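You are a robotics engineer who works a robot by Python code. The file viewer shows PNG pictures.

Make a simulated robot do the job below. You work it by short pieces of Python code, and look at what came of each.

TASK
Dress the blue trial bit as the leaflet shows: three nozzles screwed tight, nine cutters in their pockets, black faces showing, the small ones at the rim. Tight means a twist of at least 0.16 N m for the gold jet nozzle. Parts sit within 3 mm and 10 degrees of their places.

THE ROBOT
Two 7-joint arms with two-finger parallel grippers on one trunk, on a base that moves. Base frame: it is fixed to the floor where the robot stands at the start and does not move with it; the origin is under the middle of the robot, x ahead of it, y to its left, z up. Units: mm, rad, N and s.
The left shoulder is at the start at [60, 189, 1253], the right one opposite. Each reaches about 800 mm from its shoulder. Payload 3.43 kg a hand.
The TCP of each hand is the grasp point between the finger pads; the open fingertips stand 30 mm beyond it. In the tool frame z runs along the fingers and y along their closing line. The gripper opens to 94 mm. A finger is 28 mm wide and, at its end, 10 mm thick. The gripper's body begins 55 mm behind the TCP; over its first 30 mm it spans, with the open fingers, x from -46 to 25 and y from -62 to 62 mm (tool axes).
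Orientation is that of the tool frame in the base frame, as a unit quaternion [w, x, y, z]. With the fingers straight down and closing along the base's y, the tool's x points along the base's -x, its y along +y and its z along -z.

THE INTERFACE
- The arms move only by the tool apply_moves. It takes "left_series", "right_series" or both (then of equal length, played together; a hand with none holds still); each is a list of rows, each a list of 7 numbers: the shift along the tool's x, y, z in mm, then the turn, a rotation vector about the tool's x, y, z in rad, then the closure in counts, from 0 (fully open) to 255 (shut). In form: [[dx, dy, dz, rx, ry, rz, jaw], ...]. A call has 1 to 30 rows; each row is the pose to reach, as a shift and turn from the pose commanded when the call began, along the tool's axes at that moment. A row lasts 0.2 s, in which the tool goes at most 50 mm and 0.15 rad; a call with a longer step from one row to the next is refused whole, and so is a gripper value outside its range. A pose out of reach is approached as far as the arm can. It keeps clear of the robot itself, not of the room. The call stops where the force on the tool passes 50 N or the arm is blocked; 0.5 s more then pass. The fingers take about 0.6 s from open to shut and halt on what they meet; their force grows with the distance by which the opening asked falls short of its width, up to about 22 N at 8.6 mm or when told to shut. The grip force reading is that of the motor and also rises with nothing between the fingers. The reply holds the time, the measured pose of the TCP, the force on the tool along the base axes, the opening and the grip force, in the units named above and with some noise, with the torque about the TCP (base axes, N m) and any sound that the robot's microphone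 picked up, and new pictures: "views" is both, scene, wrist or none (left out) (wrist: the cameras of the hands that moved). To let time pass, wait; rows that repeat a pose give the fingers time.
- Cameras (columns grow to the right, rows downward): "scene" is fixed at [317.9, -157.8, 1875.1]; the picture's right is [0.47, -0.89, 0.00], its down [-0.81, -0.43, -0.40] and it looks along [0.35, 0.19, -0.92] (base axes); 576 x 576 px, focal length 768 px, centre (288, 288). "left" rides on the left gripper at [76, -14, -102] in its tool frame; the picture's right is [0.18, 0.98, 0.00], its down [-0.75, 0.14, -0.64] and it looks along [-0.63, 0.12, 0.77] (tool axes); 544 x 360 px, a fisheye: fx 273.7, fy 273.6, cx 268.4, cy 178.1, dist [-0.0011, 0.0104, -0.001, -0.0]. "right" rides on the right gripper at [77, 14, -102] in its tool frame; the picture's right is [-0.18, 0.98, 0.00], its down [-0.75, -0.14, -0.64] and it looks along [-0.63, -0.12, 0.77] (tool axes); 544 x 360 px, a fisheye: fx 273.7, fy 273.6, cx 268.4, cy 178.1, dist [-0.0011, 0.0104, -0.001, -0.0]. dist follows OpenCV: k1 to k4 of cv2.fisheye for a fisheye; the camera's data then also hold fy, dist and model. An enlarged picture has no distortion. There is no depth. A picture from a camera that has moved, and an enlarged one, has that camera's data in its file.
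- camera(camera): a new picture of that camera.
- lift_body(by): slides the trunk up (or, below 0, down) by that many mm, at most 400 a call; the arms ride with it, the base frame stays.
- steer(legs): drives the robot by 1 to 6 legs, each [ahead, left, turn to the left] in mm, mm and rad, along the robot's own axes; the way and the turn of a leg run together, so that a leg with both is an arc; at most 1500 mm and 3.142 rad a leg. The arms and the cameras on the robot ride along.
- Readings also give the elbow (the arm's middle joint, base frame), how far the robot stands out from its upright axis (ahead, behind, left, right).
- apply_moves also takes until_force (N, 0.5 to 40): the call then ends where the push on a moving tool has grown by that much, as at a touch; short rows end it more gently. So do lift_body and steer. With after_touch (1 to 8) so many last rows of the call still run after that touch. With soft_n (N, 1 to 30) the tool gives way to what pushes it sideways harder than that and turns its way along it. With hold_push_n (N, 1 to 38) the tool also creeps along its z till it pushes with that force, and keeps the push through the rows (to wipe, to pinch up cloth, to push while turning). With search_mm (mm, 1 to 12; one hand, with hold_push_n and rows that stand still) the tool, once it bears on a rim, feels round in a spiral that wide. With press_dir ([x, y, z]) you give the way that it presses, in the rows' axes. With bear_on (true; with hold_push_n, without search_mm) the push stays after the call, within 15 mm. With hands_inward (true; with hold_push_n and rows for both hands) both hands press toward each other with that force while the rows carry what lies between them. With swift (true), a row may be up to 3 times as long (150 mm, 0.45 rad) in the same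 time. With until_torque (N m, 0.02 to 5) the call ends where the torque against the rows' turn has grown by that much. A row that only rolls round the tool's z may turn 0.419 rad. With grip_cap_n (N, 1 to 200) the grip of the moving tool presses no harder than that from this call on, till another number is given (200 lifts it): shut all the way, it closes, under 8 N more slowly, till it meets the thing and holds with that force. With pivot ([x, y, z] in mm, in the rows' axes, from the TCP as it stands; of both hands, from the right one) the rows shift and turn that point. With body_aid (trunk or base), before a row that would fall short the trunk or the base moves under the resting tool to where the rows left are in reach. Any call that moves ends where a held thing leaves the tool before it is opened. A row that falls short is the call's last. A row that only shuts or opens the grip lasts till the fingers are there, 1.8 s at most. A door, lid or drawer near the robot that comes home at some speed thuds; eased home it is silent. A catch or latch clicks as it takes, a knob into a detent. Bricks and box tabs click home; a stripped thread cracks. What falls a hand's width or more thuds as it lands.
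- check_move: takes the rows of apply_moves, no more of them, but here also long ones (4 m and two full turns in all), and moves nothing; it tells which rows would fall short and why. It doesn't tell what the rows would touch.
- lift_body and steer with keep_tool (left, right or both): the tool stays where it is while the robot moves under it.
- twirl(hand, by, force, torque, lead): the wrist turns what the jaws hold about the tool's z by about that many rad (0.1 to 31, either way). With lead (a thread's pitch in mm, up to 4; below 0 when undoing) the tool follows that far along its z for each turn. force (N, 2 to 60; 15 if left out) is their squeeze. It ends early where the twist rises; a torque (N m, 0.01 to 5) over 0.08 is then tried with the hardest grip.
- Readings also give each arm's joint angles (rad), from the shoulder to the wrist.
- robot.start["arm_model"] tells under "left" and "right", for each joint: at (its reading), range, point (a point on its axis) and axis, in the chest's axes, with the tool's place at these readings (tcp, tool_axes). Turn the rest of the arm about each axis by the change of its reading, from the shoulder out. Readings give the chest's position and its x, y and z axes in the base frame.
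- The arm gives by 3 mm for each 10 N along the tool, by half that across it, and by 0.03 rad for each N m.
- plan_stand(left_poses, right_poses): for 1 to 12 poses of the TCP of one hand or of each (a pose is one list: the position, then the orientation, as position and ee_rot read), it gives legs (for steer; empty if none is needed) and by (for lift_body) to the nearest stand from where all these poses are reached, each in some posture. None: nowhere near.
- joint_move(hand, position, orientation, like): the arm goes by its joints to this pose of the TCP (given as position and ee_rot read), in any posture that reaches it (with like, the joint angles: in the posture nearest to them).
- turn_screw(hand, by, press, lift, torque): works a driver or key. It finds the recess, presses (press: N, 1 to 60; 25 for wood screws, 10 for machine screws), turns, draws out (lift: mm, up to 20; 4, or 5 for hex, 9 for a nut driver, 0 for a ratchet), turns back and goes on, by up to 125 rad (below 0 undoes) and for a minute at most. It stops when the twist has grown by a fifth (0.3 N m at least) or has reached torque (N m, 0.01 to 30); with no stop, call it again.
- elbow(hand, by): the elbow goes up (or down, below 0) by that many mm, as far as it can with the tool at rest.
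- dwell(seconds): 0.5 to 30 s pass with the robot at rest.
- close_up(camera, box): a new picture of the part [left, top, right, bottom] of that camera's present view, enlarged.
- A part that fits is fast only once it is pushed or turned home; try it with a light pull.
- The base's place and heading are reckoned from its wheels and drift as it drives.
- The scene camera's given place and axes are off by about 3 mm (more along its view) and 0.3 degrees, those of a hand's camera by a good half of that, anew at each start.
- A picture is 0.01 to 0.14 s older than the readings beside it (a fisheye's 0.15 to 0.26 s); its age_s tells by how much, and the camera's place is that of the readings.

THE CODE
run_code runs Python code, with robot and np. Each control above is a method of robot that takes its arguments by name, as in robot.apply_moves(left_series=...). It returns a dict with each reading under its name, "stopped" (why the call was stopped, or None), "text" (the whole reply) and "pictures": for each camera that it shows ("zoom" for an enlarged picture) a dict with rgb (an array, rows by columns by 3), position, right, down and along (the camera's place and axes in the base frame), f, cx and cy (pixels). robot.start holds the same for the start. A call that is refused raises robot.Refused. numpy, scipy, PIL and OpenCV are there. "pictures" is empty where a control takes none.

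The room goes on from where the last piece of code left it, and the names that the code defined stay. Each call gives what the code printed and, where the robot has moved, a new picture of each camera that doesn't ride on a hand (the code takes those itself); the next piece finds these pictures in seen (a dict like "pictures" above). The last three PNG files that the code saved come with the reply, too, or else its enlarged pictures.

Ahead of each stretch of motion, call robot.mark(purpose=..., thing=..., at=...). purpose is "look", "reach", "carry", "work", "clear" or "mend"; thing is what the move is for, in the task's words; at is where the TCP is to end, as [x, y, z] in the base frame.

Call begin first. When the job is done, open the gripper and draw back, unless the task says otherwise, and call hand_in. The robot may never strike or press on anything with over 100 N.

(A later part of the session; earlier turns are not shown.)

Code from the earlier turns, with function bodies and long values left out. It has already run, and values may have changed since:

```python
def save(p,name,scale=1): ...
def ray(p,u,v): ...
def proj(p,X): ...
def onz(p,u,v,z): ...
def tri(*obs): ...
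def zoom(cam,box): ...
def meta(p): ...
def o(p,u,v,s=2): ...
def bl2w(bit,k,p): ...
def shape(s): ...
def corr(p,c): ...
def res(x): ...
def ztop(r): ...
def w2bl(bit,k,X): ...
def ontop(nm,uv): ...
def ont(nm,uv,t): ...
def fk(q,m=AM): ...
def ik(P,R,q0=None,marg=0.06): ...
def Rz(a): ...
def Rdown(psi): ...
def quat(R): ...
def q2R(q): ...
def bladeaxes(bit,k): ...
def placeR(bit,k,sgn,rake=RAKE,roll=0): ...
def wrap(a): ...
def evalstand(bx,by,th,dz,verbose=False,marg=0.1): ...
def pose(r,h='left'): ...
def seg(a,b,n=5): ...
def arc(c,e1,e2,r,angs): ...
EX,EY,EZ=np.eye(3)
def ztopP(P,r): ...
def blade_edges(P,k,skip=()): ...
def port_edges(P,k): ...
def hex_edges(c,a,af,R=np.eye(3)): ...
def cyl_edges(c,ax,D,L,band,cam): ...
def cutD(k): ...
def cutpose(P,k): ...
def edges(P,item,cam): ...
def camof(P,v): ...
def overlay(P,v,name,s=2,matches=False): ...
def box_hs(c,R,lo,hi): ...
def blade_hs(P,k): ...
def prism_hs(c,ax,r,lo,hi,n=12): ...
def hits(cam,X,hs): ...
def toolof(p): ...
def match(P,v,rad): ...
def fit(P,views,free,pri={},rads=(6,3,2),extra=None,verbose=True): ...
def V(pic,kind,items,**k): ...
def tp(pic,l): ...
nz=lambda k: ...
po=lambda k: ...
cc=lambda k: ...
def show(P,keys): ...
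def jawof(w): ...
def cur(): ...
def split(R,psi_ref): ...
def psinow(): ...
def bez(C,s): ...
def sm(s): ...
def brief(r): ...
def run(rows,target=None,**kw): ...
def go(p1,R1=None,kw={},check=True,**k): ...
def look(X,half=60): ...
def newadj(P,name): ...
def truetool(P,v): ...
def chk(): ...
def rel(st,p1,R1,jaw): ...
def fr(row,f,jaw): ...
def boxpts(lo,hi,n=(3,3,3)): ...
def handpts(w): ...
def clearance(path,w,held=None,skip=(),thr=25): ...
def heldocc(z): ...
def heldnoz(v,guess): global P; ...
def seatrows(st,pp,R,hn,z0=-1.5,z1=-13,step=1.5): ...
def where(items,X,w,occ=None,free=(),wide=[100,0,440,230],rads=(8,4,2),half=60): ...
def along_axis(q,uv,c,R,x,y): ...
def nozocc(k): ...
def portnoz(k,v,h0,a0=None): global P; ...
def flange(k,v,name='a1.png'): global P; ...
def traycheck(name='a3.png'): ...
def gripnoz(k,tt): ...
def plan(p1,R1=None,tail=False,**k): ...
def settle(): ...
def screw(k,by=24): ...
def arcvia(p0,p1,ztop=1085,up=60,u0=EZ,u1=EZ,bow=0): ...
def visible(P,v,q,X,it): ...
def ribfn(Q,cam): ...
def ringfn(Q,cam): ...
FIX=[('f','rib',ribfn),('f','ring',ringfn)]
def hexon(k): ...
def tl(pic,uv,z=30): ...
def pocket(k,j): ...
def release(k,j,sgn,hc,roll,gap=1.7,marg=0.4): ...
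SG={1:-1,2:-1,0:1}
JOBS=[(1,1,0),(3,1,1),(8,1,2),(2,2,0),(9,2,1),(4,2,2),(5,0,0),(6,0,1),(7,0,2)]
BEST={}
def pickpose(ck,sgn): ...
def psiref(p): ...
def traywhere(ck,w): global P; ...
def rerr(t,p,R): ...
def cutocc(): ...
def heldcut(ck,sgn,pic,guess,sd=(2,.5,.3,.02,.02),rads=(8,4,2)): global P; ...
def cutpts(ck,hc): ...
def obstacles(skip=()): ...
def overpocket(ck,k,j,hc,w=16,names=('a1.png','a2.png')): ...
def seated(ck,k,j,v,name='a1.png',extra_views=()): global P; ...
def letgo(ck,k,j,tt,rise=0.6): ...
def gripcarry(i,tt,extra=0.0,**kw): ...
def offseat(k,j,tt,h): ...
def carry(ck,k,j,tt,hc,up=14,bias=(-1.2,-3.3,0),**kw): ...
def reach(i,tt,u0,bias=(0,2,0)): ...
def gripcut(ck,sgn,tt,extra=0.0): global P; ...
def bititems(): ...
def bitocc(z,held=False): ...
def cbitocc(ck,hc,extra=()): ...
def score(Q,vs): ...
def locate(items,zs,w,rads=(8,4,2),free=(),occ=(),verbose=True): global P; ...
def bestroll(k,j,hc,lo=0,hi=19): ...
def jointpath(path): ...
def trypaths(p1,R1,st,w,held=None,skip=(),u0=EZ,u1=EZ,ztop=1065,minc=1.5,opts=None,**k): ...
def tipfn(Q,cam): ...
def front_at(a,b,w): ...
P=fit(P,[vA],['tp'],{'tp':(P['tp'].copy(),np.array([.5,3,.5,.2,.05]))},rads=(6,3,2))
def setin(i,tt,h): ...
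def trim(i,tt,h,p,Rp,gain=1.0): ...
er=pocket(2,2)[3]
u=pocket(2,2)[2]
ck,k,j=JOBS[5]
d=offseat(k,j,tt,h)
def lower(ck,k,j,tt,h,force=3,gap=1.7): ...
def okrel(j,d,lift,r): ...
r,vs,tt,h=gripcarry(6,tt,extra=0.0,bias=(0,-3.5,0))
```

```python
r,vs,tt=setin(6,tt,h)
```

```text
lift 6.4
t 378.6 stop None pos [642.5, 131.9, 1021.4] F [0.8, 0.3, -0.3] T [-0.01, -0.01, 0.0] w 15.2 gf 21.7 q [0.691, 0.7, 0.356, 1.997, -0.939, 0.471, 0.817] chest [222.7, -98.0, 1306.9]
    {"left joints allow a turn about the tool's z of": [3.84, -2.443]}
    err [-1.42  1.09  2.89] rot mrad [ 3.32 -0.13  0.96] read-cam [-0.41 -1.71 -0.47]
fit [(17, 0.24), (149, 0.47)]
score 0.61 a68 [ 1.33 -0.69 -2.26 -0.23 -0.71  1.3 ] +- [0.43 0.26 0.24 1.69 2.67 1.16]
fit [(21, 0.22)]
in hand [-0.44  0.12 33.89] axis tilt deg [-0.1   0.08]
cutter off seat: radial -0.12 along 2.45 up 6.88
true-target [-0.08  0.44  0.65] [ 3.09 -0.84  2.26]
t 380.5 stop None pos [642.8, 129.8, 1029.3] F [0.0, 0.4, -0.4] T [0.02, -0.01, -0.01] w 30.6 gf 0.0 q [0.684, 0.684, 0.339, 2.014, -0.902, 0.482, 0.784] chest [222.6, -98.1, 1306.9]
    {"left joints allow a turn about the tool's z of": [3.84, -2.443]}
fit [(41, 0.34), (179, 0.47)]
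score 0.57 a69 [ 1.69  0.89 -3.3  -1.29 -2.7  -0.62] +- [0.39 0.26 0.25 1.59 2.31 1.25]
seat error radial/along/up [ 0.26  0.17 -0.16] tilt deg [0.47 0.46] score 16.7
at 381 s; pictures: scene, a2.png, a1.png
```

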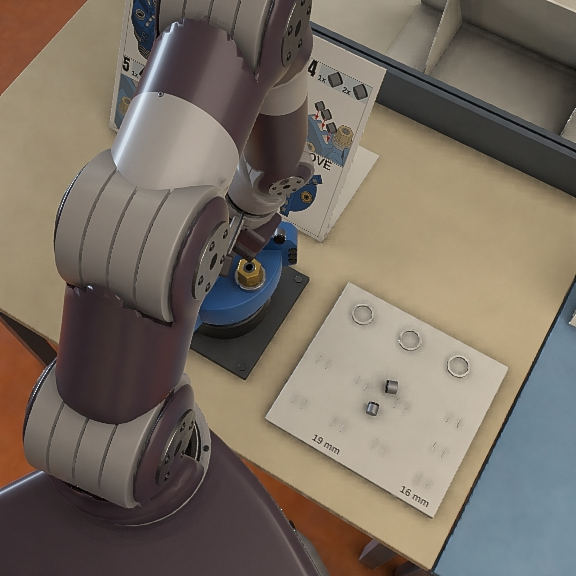

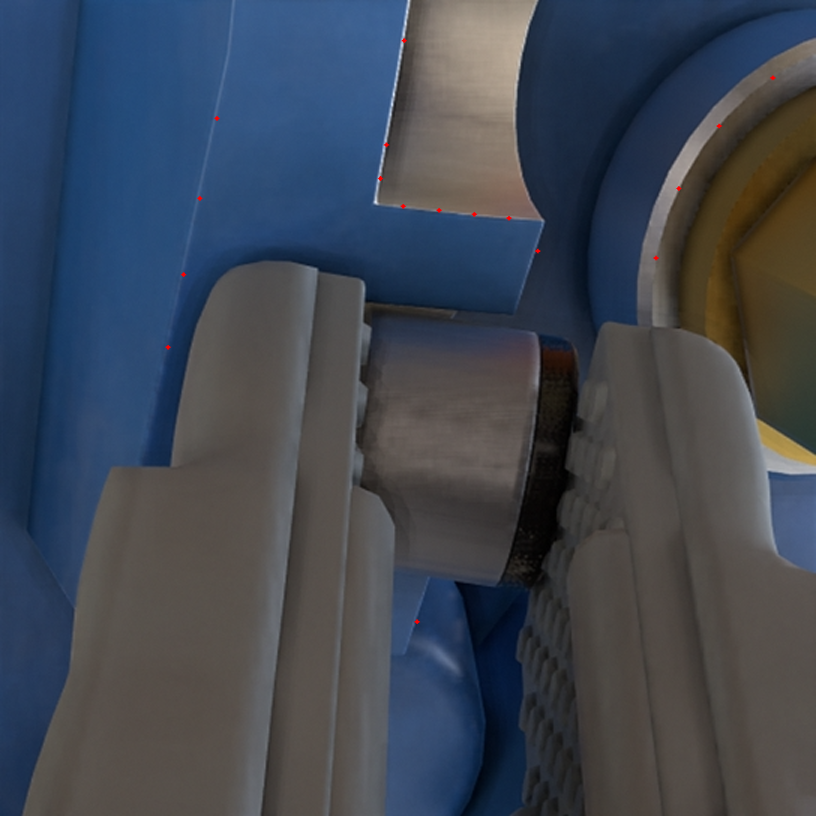

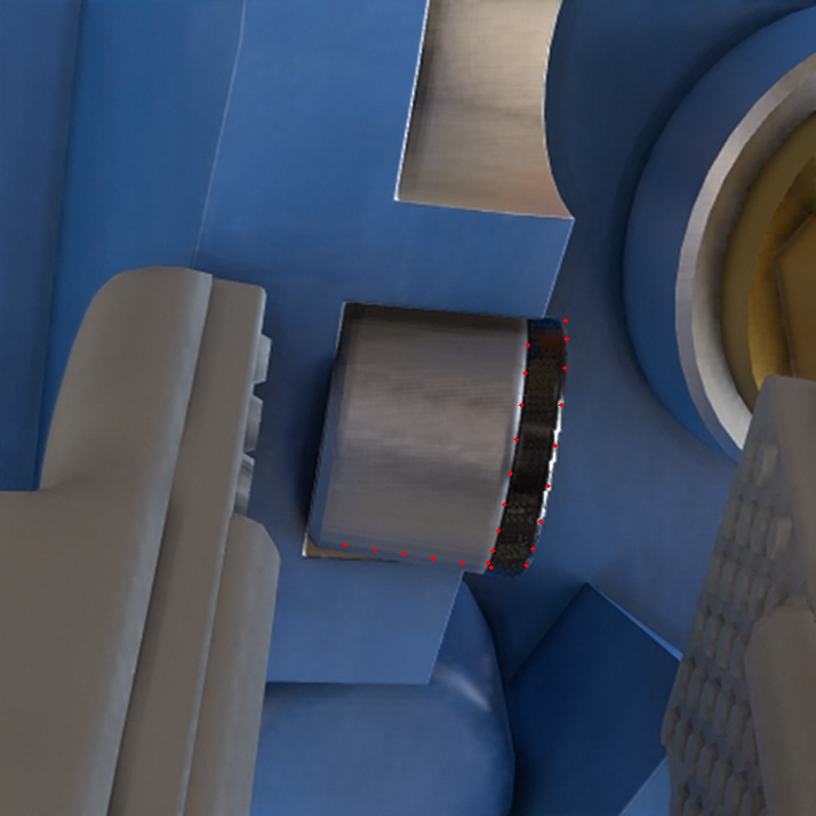

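```python
r,vs,tt=reach(7,tt,pocket(0,0)[2],bias=(0.5,2.0,0))
```

```text
tray match {'c6': 0.71, 'c7': 0.8}
clear (rows 16): {'blade0': (14.7, 0.0), 'noz1': (12.4, 0.0), 'c6': (12.0, 13.0)}
bow 60 (0.4, 0.92) min|q6| 0.06 dq 0.21 end [ 0.06  1.21  0.36  1.61  0.01 -0.04  0.83]
t 384.1 stop None pos [662.6, -139.1, 849.5] F [0.2, -0.5, 0.1] T [-0.01, -0.02, 0.01] w 30.6 gf 0.0 q [0.059, 1.129, 0.52, 1.499, -0.129, -0.003, 0.965] chest [223.1, -98.2, 1305.3]
    {"left joints allow a turn about the tool's z of": [6.283, -4.887]}
    err [-0.96 -1.02  1.43] rot mrad [3.05 4.3  1.92] read-cam [ 1.   -1.52 -0.22]
fit [(190, 0.24), (19, 0.22)]
score 0.68 a70 [ 1.07 -1.11 -3.7   0.59  0.49 -2.13] +- [0.29 0.3  0.15 1.7  1.79 0.87]
fit [(41, 0.32)]
moved by [-0.07 -0.13] -0.1
true-target [ 0.64 -0.22 -2.28] [ 3.64  4.78 -0.21]
at 384 s; pictures: scene, a1.png, a2.png
```

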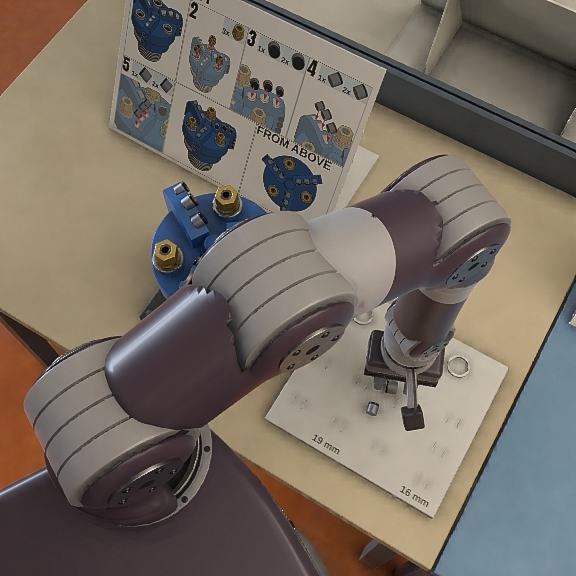

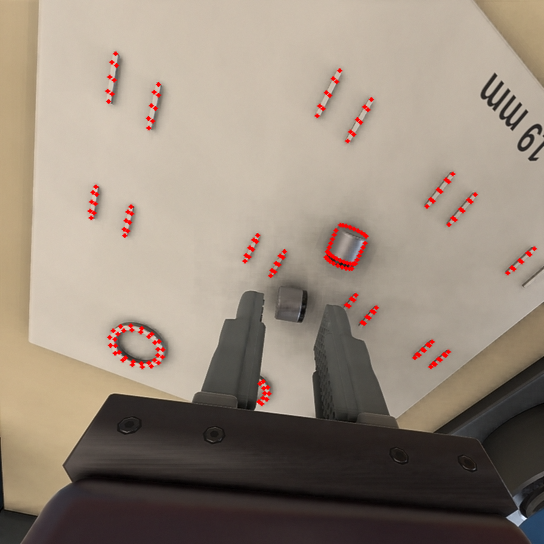

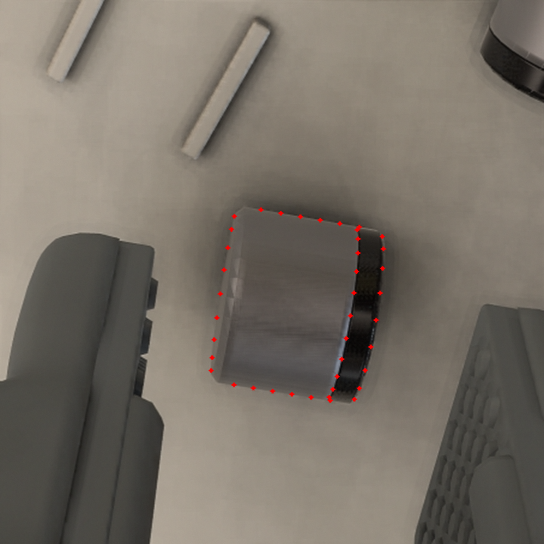

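```python
BEST[(0,1)]=np.radians(-6)
r,vs,tt,h=gripcarry(7,tt,extra=-0.2,bias=(-0.5,-1.5,0))
```

```text
t 386.0 stop None pos [660.6, -138.1, 835.7] F [0.5, 1.0, 2.9] T [0.11, 0.02, 0.0] w 15.2 gf 22.0 q [0.061, 1.183, 0.504, 1.471, -0.136, -0.016, 0.972] chest [223.0, -98.0, 1305.3]
    {'left_mean force': [-0.06, 0.07, 0.84], 'right_mean force': [-0.11, -0.15, -0.2], "left joints allow a turn about the tool's z of": [6.283, -4.887]}
    err [-0.43  1.65  4.27] rot mrad [-0.8   3.08  2.33] read-cam [-0.96 -1.07 -0.06]
fit [(168, 0.23)]
score 0.65 a71 [ 0.5  -0.45 -3.18  0.6  -0.85 -0.72] +- [0.33 0.34 0.18 1.97 2.08 1.01]
true-target [0.19 1.21 1.17] [-0.2   2.24  1.61]
expected [ 0.47 -1.11 35.87]
fit [(21, 0.08)]
in hand [ 0.4   0.03 35.87] axis tilt deg [0.22 0.89]
overlap 3.634684461144296
lift 4.8
clear (rows 17): {'blade0': (4.4, 16.0), 'tray': (7.9, 0.0)}
bow 20 (0.1, 0.6) min|q6| 0.14 dq 0.18 end [ 0.69  0.25  0.84  1.96 -1.21  0.39  1.06]
t 389.6 stop None pos [609.4, 127.1, 1043.0] F [-0.3, -0.5, -0.3] T [0.0, -0.02, 0.01] w 15.2 gf 22.4 q [0.695, 0.22, 0.89, 1.927, -1.173, 0.391, 1.019] chest [221.0, -98.7, 1305.8]
    {"left joints allow a turn about the tool's z of": [4.538, -2.443]}
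    err [-4.28 -0.73  3.19] rot mrad [ 0.75 -0.5   3.25] read-cam [1.02 0.61 0.28]
fit [(34, 0.5), (121, 0.43)]
score 0.58 a72 [ 2.99  0.12 -0.99  1.59 -0.89  1.29] +- [0.38 0.4  0.39 2.19 2.47 1.25]
fit [(21, 0.19)]
in hand [ 0.35  0.03 35.8 ] axis tilt deg [0.03 0.63]
cutter off seat: radial 1.64 along 0.74 up 21.72
true-target [-1.77 -1.87  2.34] [ 2.35 -1.4   4.54]
at 390 s; pictures: scene, a1.png, a2.png
```

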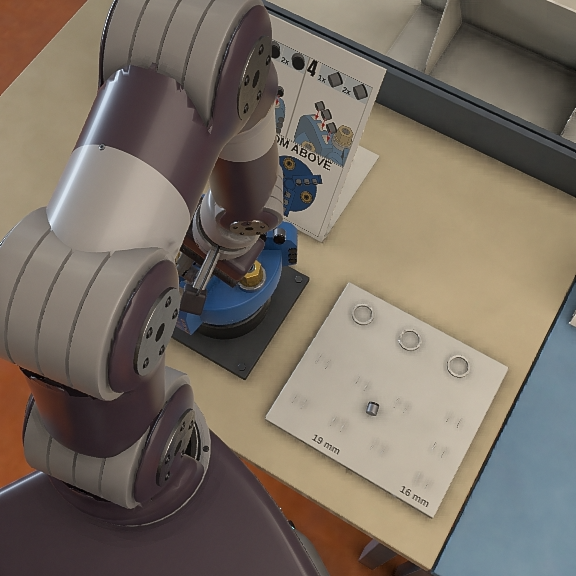

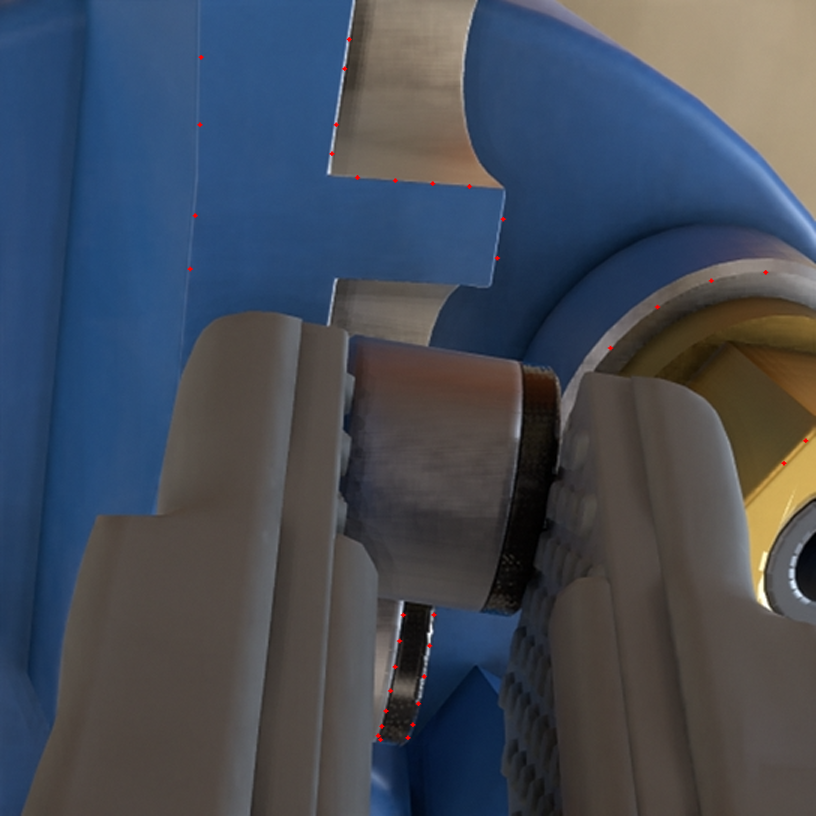

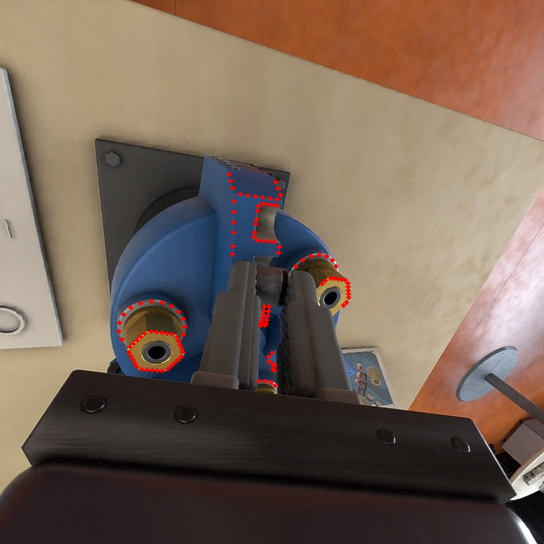

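```python
r,vs,tt=setin(7,tt,h)
```

```text
lift 4.8
t 391.8 stop stopped in row 8 (left hand): the force on the tool changed by as much as was asked; the commanded pose now lies on the row's line, as far along as the tool got pos [612.6, 132.6, 1028.0] F [0.3, 0.6, 0.0] T [0.0, 0.02, 0.0] w 15.2 gf 22.6 q [0.719, 0.246, 0.944, 1.859, -1.223, 0.384, 1.049] chest [221.1, -98.7, 1305.8]
    {"left joints allow a turn about the tool's z of": [4.538, -2.443], 'stopped in row 8 (left hand)': "the force on the tool changed by as much as was asked; the commanded pose now lies on the row's line, as far along as the tool got"}
    err [-2.02  0.3   2.06] rot mrad [-0.67 -2.43  2.87] read-cam [ 1.32 -1.23 -0.38]
fit [(33, 0.51), (110, 0.5)]
score 0.54 a73 [ 2.07  0.03 -2.16 -0.67 -0.58  0.21] +- [0.35 0.36 0.42 2.27 2.52 1.23]
fit [(21, 0.17)]
in hand [ 0.4   0.06 35.7 ] axis tilt deg [0.11 0.48]
cutter off seat: radial -0.11 along 1.90 up 4.72
true-target [ 0.1   0.28 -0.09] [-1.34 -3.02  3.08]
t 393.3 stop None pos [613.2, 130.3, 1035.0] F [-0.7, 0.5, 1.6] T [-0.03, 0.05, -0.03] w 30.1 gf 0.1 q [0.705, 0.239, 0.909, 1.89, -1.189, 0.393, 1.023] chest [220.9, -98.8, 1305.8]
    {"left joints allow a turn about the tool's z of": [4.538, -2.443]}
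fit [(58, 0.43), (165, 0.47)]
score 0.58 a74 [ 2.06  0.69 -2.58 -0.36 -2.08  1.69] +- [0.32 0.26 0.33 1.5  2.23 0.99]
seat error radial/along/up [-0.37  0.04  0.02] tilt deg [-0.03 -0.17] score 17.2
at 393 s; pictures: scene, a2.png, a1.png
```

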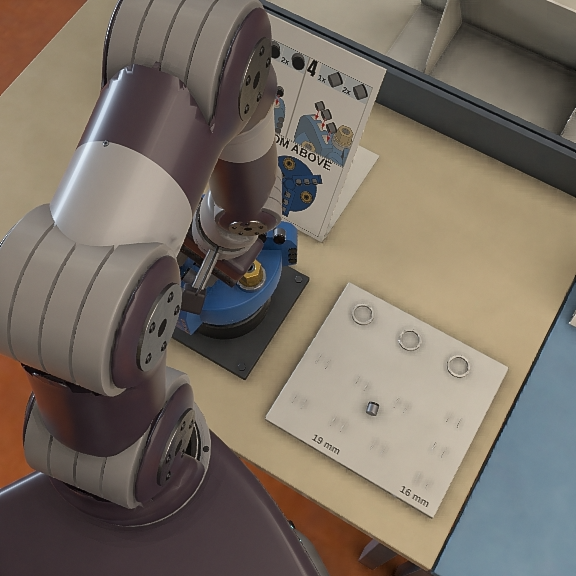

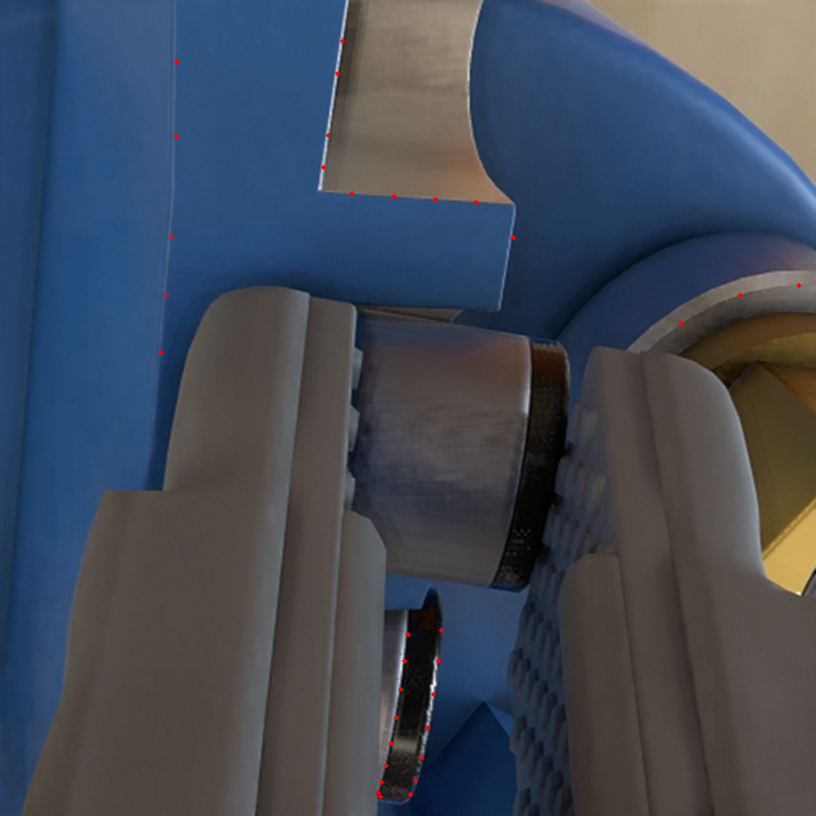

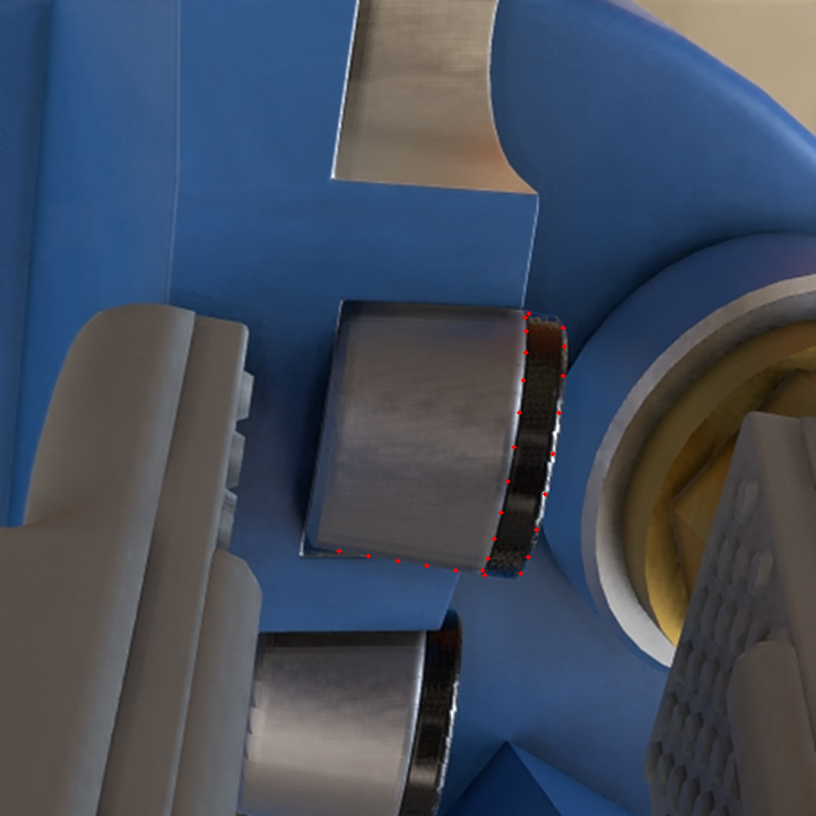

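```python
r,vs,tt=reach(8,tt,pocket(0,1)[2],bias=(0.,1.5,0))
bestroll(0,2,np.array([0,0,33.5]))
```

```text
tray match {'c7': 0.78}
clear (rows 21): {'blade0': (14.5, 0.0), 'c7': (12.0, 18.0)}
bow 20 (0.4, 0.92) min|q6| 0.02 dq 0.19 end [ 0.02  0.84  1.08  1.22 -0.87  0.    0.03]
t 397.6 stop None pos [618.0, -126.8, 848.1] F [0.1, -0.6, 0.2] T [-0.01, -0.01, -0.04] w 30.1 gf 0.0 q [0.014, 0.838, 1.096, 1.208, -0.878, 0.0, 0.047] chest [222.3, -99.8, 1305.4]
    {"left joints allow a turn about the tool's z of": [4.887, -6.283]}
    err [-3.45 -0.6   2.71] rot mrad [-1.54  0.46  0.75] read-cam [1.06 0.96 0.1 ]
fit [(104, 0.23), (4, 0.55)]
score 0.67 a75 [ 2.   -0.34 -3.28 -0.32  1.96 -1.11] +- [0.38 0.43 0.28 2.5  2.07 0.98]
fit [(41, 0.3)]
moved by [0.07 0.02] -0.4
true-target [-1.73  0.49 -0.6 ] [-1.85  2.42 -0.36]
{0: 9.8, 2: 9.3, 4: 8.8, 6: 8.3, 8: 7.9, 10: 7.6, 12: 7.3, 14: 6.9, 16: 6.8, 18: 6.8}
at 398 s; pictures: scene, a1.png, a2.png
```

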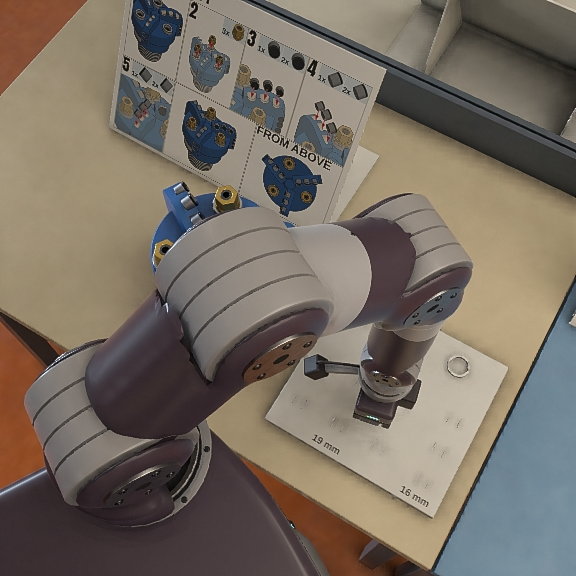

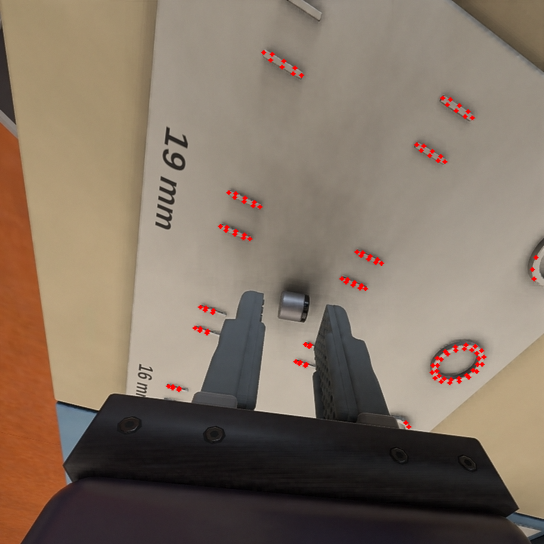

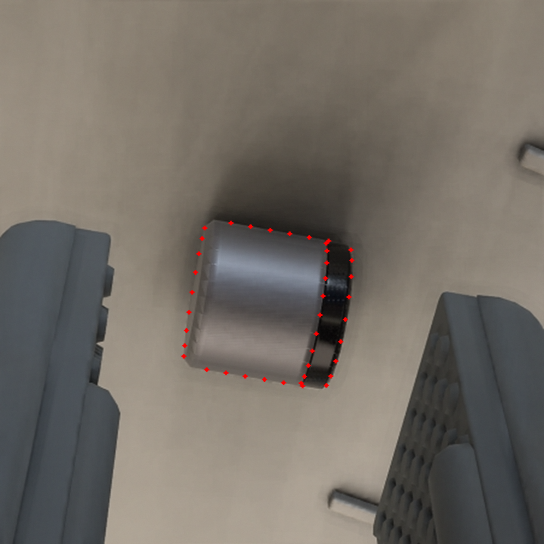

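```python
ck,k,j=JOBS[8]
r,tt=gripcut(ck,SG[k],tt,0.0); hc=P['hc'].copy()
for rl in (14,10,6):
    p,R,lift=release(k,j,SG[k],hc[:3],np.radians(rl)); u=pocket(k,j)[2]; hov=p+u*14
    print('roll',rl,'lift',round(lift,1))
    try: rows,path=trypaths(hov,R,tt,16,held=cutpts(ck,hc),u1=u); print(jointpath(path)[:,1:6].T)
    except RuntimeError as e: print(e)
```

```text
t 399.4 stop None pos [620.3, -128.3, 830.4] F [-0.2, 0.1, 0.5] T [-0.01, 0.0, 0.01] w 15.1 gf 21.8 q [0.019, 0.908, 1.086, 1.15, -0.881, -0.007, 0.038] chest [222.3, -99.8, 1305.4]
    {'left_mean force': [0.23, -0.09, 0.11], 'right_mean force': [0.17, -0.18, -0.34], "left joints allow a turn about the tool's z of": [4.887, -6.283]}
    err [-1.68  0.61  4.29] rot mrad [-6.5  -0.16  2.58] read-cam [ 1.53 -0.28 -2.18]
fit [(103, 0.22)]
score 0.68 a76 [ 2.03 -0.69 -5.36  0.25  0.91 -2.34] +- [0.38 0.43 0.28 2.82 2.13 1.04]
true-target [ 0.08 -0.11 -1.11] [-6.25  0.75  0.24]
expected [ 0.32 -0.01 31.89]
fit [(21, 0.17)]
in hand [ 0.44  0.11 31.81] axis tilt deg [-0.06 -0.48]
overlap 6.18864672840817
roll 14 lift 8.6
clear (rows 20): {'blade0': (8.0, 19.0), 'tray': (8.3, 0.0), 'cut01': (14.1, 17.0)}
bow 100 (0.12, 0.9) min|q6| 0.17 dq 0.94 end [ 0.83 -0.3   1.43  1.99 -2.47  0.41  2.13]
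[[ 0.87  0.8   0.57  0.41  0.28  0.16  0.06 -0.04 -0.14 -0.24 -0.3  -0.3  -0.3  -0.3  -0.3  -0.3  -0.3  -0.3  -0.3  -0.3 ]
 [ 1.1   1.06  1.21  1.23  1.25  1.28  1.3   1.33  1.36  1.4   1.39  1.31  1.24  1.19  1.19  1.27  1.39  1.43  1.43  1.43]
 [ 1.18  1.29  1.26  1.33  1.37  1.39  1.42  1.44  1.47  1.5   1.58  1.72  1.86  1.99  2.09  2.11  2.03  1.99  1.99  1.99]
 [-0.88 -0.88  0.04 -0.1  -0.21 -0.29 -0.36 -0.42 -0.48 -0.54 -0.64 -0.81 -1.05 -1.4  -1.87 -2.28 -2.44 -2.47 -2.47 -2.47]
 [-0.01 -0.01  0.1   0.17  0.24  0.3   0.36  0.41  0.44  0.47  0.46  0.42  0.38  0.35  0.35  0.38  0.4   0.41  0.41  0.41]]
roll 10 lift 9.3
clear (rows 20): {'blade0': (8.7, 19.0), 'tray': (8.3, 0.0), 'cut01': (14.3, 17.0)}
bow 100 (0.12, 0.9) min|q6| 0.17 dq 0.94 end [ 0.8  -0.3   1.43  1.94 -2.14  0.34  1.84]
[[ 0.87  0.8   0.57  0.42  0.29  0.19  0.09  0.01 -0.08 -0.17 -0.26 -0.3  -0.3  -0.3  -0.3  -0.3  -0.3  -0.3  -0.3  -0.3 ]
 [ 1.1   1.06  1.21  1.22  1.23  1.25  1.26  1.28  1.3   1.33  1.37  1.34  1.27  1.21  1.2   1.27  1.38  1.43  1.43  1.43]
 [ 1.18  1.29  1.26  1.33  1.38  1.4   1.43  1.45  1.48  1.51  1.55  1.64  1.78  1.91  2.03  2.05  1.98  1.94  1.94  1.94]
 [-0.88 -0.88  0.04 -0.09 -0.19 -0.26 -0.32 -0.38 -0.43 -0.49 -0.55 -0.65 -0.83 -1.09 -1.48 -1.92 -2.11 -2.14 -2.14 -2.14]
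 [-0.01 -0.01  0.1   0.17  0.25  0.31  0.37  0.42  0.46  0.49  0.51  0.49  0.44  0.38  0.34  0.33  0.34  0.34  0.34  0.34]]
roll 6 lift 10.1
clear (rows 20): {'blade0': (9.4, 19.0), 'tray': (8.3, 0.0), 'cut01': (14.7, 19.0)}
bow 100 (0.12, 0.9) min|q6| 0.17 dq 0.94 end [ 0.77 -0.3   1.44  1.87 -1.73  0.32  1.46]
[[ 0.87  0.8   0.57  0.42  0.3   0.21  0.13  0.05 -0.03 -0.1  -0.18 -0.27 -0.3  -0.3  -0.3  -0.3  -0.3  -0.3  -0.3  -0.3 ]
 [ 1.1   1.06  1.21  1.21  1.22  1.22  1.22  1.23  1.24  1.26  1.29  1.34  1.3   1.24  1.22  1.28  1.39  1.44  1.44  1.44]
 [ 1.18  1.29  1.26  1.34  1.38  1.41  1.44  1.46  1.49  1.52  1.55  1.59  1.69  1.83  1.95  1.98  1.91  1.87  1.87  1.87]
 [-0.88 -0.88  0.04 -0.08 -0.17 -0.23 -0.29 -0.34 -0.39 -0.44 -0.49 -0.55 -0.67 -0.85 -1.14 -1.51 -1.7  -1.73 -1.73 -1.73]
 [-0.01 -0.01  0.1   0.17  0.25  0.32  0.39  0.44  0.48  0.51  0.53  0.54  0.51  0.45  0.38  0.33  0.32  0.32  0.32  0.32]]
at 399 s; pictures: scene, a1.png
```

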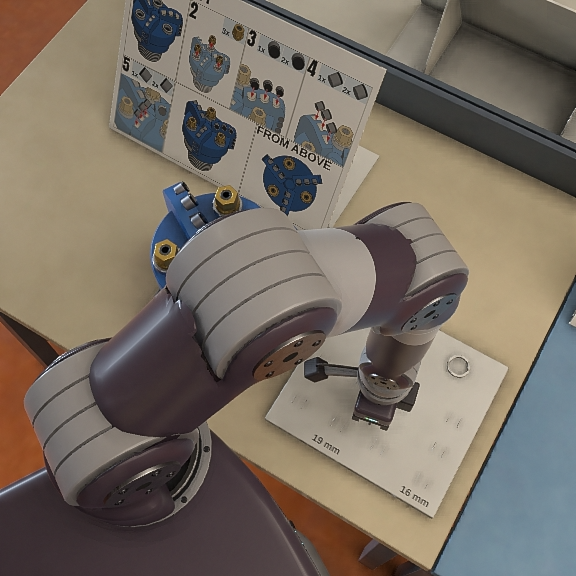

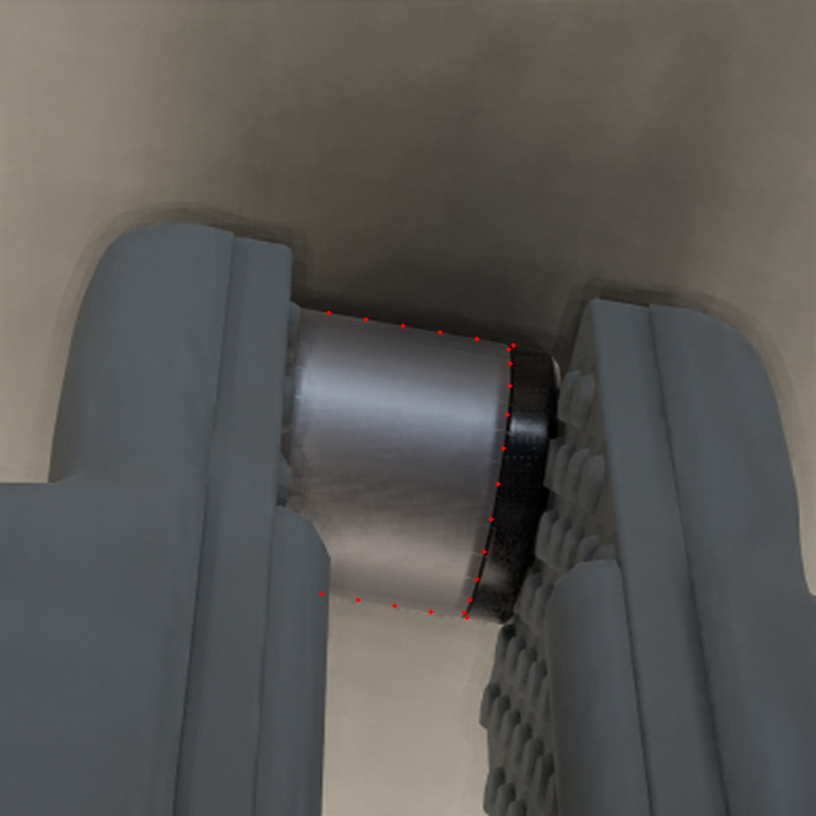

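```python
BEST[(0,2)]=np.radians(14)
r,hov,Rp=carry(ck,k,j,tt,hc,bias=(0.5,-1,0))
print(np.array(r['left_position'])-hov)
assert np.linalg.norm(np.array(r['left_position'])-hov)<12 and r['left_width']>13
vs,tt,h=overpocket(ck,k,j,hc); rerr(tt,hov,Rp)
```

```text
lift 8.6
clear (rows 20): {'blade0': (7.8, 19.0), 'tray': (8.3, 0.0), 'cut01': (13.8, 17.0)}
bow 100 (0.12, 0.9) min|q6| 0.17 dq 0.94 end [ 0.82 -0.3   1.43  1.99 -2.46  0.41  2.13]
t 403.9 stop None pos [575.6, 130.3, 1038.7] F [0.5, -0.9, -0.8] T [0.0, 0.01, 0.0] w 15.0 gf 22.8 q [0.815, -0.229, 1.353, 2.028, -2.482, 0.433, 2.157] chest [221.6, -100.1, 1305.0]
    {"left joints allow a turn about the tool's z of": [5.411, -0.873]}
    err [-0.54  0.95  7.39] rot mrad [ 4.53  3.42 -2.67] read-cam [-0.08 -0.05 -1.9 ]
[-0.12 -0.1   5.49]
fit [(26, 0.47), (109, 0.5)]
score 0.48 a77 [ 1.83  0.34 -3.81  0.23  0.31 -3.02] +- [0.25 0.38 0.58 2.03 2.38 1.6 ]
fit [(20, 0.25)]
in hand [ 0.39  0.12 31.77] axis tilt deg [ 0.14 -0.58]
cutter off seat: radial -1.86 along 3.09 up 25.96
true-target [1.87 0.   3.56] [ 4.76  3.72 -5.68]
at 404 s; pictures: scene, a1.png, a2.png
```

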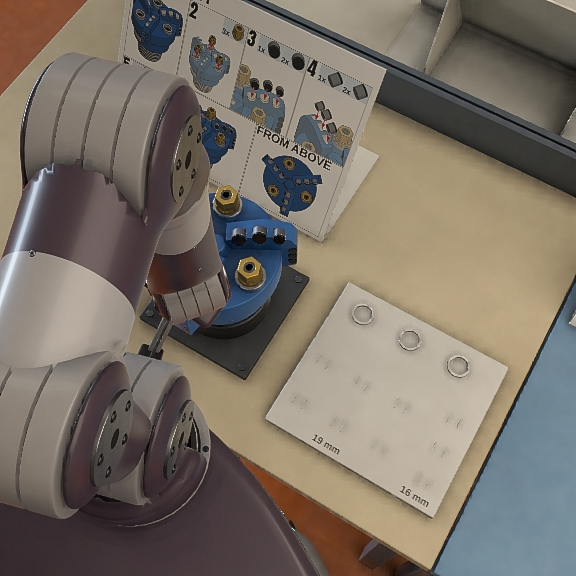

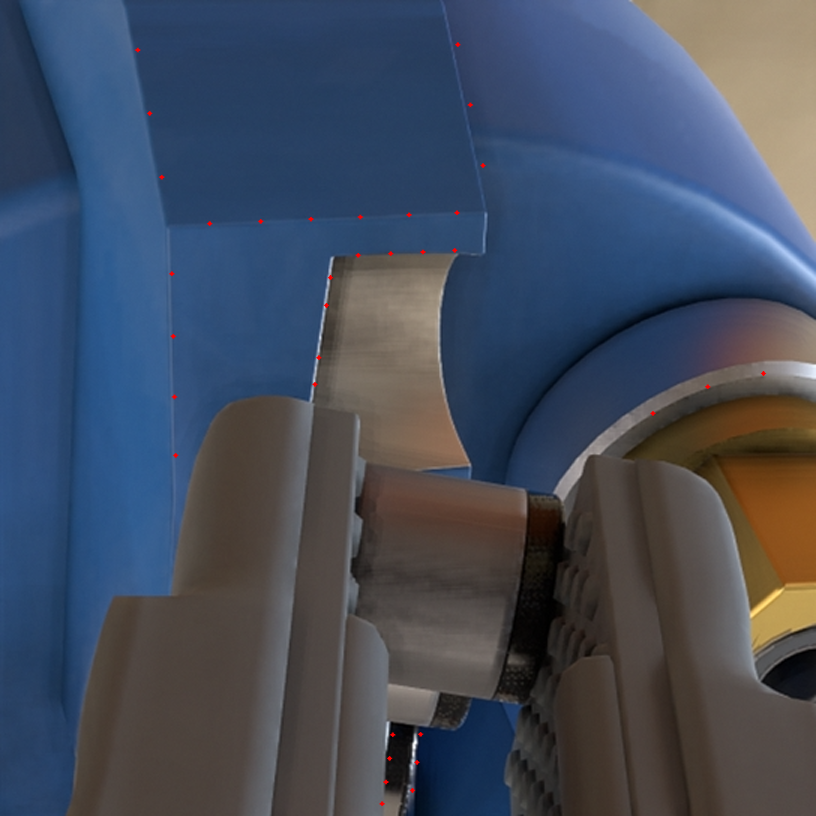

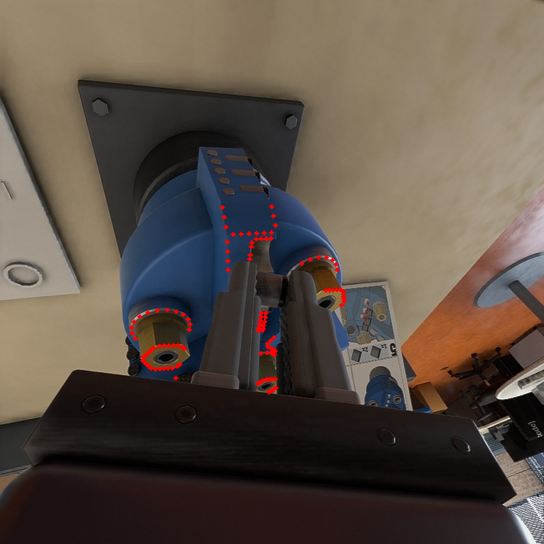

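```python
_bi=bititems
def bititems(): return _bi()+FIX
_cb=cbitocc
def cbitocc(ck,hc,extra=()):
    f=_cb(ck,hc,extra); return lambda z:f(z)+[prism_hs(P['bit'][:3],EZ,92,-180,-14,24)]
def overpocket(ck,k,j,hc,w=16,names=('a1.png','a2.png')):
    c=pocket(k,j)[0]; t0=cur()
    Za=look(0.5*(c+t0[0]+t0[1]@hc[:3]),50); Zb=zoom('left',[80,40,400,280]); Zc=zoom('left',[170,100,370,260])
    vs=locate(bititems(),[Za,Zb,Zc],w,occ=cbitocc(ck,hc)(Za),rads=(10,5,2)); tt=truetool(P,vs[0])
    v=heldcut(ck,SG[k],Za,[hc[0],hc[1],hc[2]]); h=P['hc'].copy()
    c,ax,u,er=pocket(k,j); d=tt[0]+tt[1]@h[:3]-c; print('cutter off seat: radial %.2f along %.2f up %.2f'%(d@er,d@ax,d@u))
    if names[0]: overlay(P,vs[0],names[0],1.5)
    if names[1]: overlay(P,vs[2],names[1],2)
    return vs,tt,h
vs,tt,h=overpocket(ck,k,j,hc,names=(None,None))
r,p,Rp=lower(ck,k,j,tt,h,gap=2.0)
vs,tt,h=overpocket(ck,k,j,h); rerr(tt,p,Rp)
```

```text
fit [(33, 0.93), (143, 0.36), (96, 0.55)]
score 0.49 a78 [ 1.56 -0.17 -3.1   2.36  1.91 -2.06] +- [0.15 0.18 0.24 0.79 0.97 0.84]
fit [(21, 0.27)]
in hand [ 0.39  0.12 31.76] axis tilt deg [ 0.14 -0.66]
cutter off seat: radial -1.40 along 3.11 up 26.64
lift 8.8
t 405.9 stop stopped in row 7 (left hand): the force on the tool changed by as much as was asked; the commanded pose now lies on the row's line, as far along as the tool got pos [574.8, 133.4, 1023.2] F [0.0, 0.4, -0.7] T [-0.02, -0.02, 0.02] w 15.0 gf 21.9 q [0.85, -0.141, 1.386, 1.976, -2.609, 0.489, 2.272] chest [222.0, -98.1, 1307.8]
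    {"left joints allow a turn about the tool's z of": [5.585, -0.873], 'stopped in row 7 (left hand)': "the force on the tool changed by as much as was asked; the commanded pose now lies on the row's line, as far along as the tool got"}
    err [-2.57 -1.86  4.36] rot mrad [-3.03 -5.68  5.68] read-cam [ 1.68 -0.15 -1.44]
fit [(28, 0.23), (112, 0.43), (71, 0.38)]
score 0.56 a79 [ 2.05  0.89 -3.77 -1.22 -0.15 -2.97] +- [0.17 0.17 0.2  0.87 0.91 0.72]
fit [(20, 0.23)]
in hand [ 0.44  0.1  31.7 ] axis tilt deg [ 0.17 -0.76]
cutter off seat: radial 0.47 along 0.79 up 9.87
true-target [-0.4  -1.35  0.56] [-4.26 -5.83  2.72]
at 406 s; pictures: scene, a1.png, a2.png
```

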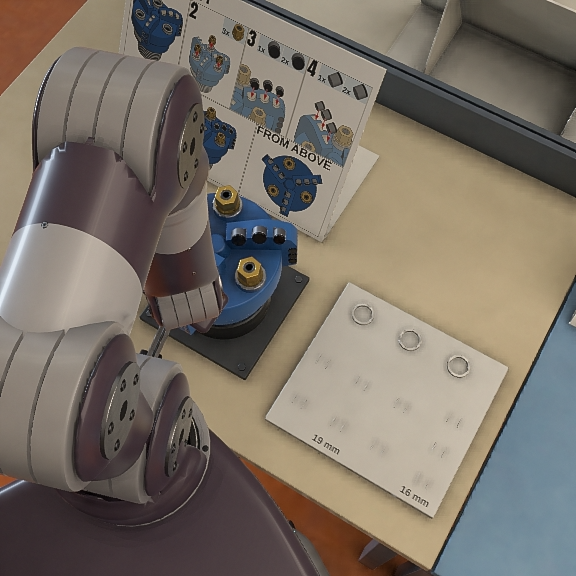

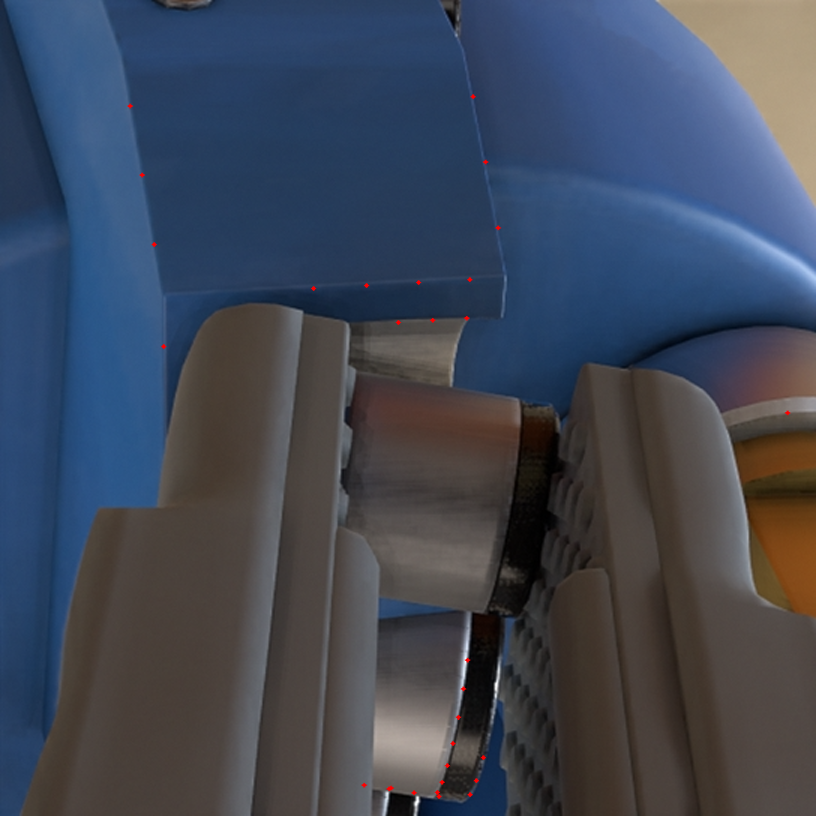

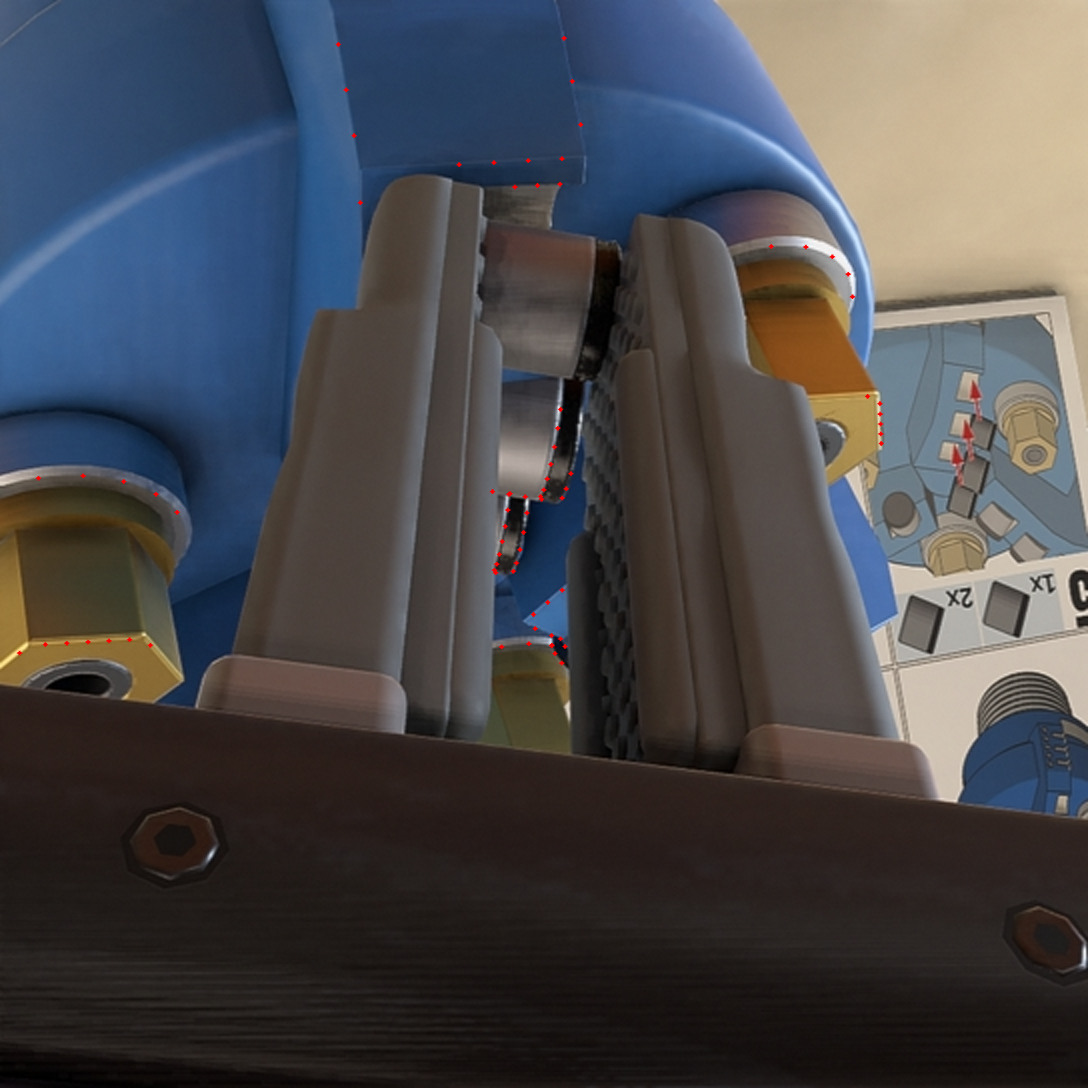

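```python
c,ax,u,er=pocket(k,j); dv=1.6*ax-0.15*er-0.3*u
r=run([rel(tt,tt[0]+0.6*dv+0.2*u,tt[1],255),rel(tt,tt[0]+dv,tt[1],255),rel(tt,tt[0]+dv,tt[1],255)],until_force=4)
vs,tt,h=overpocket(ck,k,j,h,names=('a2.png',None)); d=offseat(k,j,tt,h)
if -0.4<d[0]<0.9 and 1.2<d[1]<3.3 and d[2]<10.6: r,vs,tt=letgo(ck,k,j,tt,rise=0.5)
else: print('NOT released')
```

```text
t 406.8 stop None pos [575.5, 135.9, 1024.6] F [-0.3, -0.1, -0.4] T [0.05, 0.0, 0.02] w 15.0 gf 22.4 q [0.86, -0.143, 1.382, 1.974, -2.615, 0.485, 2.265] chest [221.9, -98.1, 1307.8]
    {"left joints allow a turn about the tool's z of": [5.411, -0.873]}
fit [(31, 0.36), (109, 0.41), (67, 0.55)]
score 0.53 a80 [ 1.15  1.46 -3.93 -0.73 -0.   -2.06] +- [0.16 0.17 0.21 0.87 0.89 0.73]
fit [(20, 0.19)]
in hand [ 0.54  0.04 31.63] axis tilt deg [ 0.28 -0.45]
cutter off seat: radial 0.46 along 2.51 up 9.52
t 408.6 stop None pos [575.3, 132.6, 1030.0] F [0.7, -0.8, 0.8] T [0.01, 0.0, 0.0] w 30.1 gf 0.0 q [0.845, -0.126, 1.347, 2.004, -2.609, 0.492, 2.276] chest [222.3, -97.8, 1311.2]
    {"left joints allow a turn about the tool's z of": [5.411, -0.873]}
fit [(52, 0.48), (193, 0.43)]
score 0.6 a81 [-0.99 -0.59 -3.88  2.05 -3.58 -2.63] +- [0.21 0.21 0.29 1.01 1.17 0.87]
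seat error radial/along/up [ 0.15  0.14 -0.25] tilt deg [-0.04  0.16] score 15.6
at 409 s; pictures: scene, a2.png, a1.png
```

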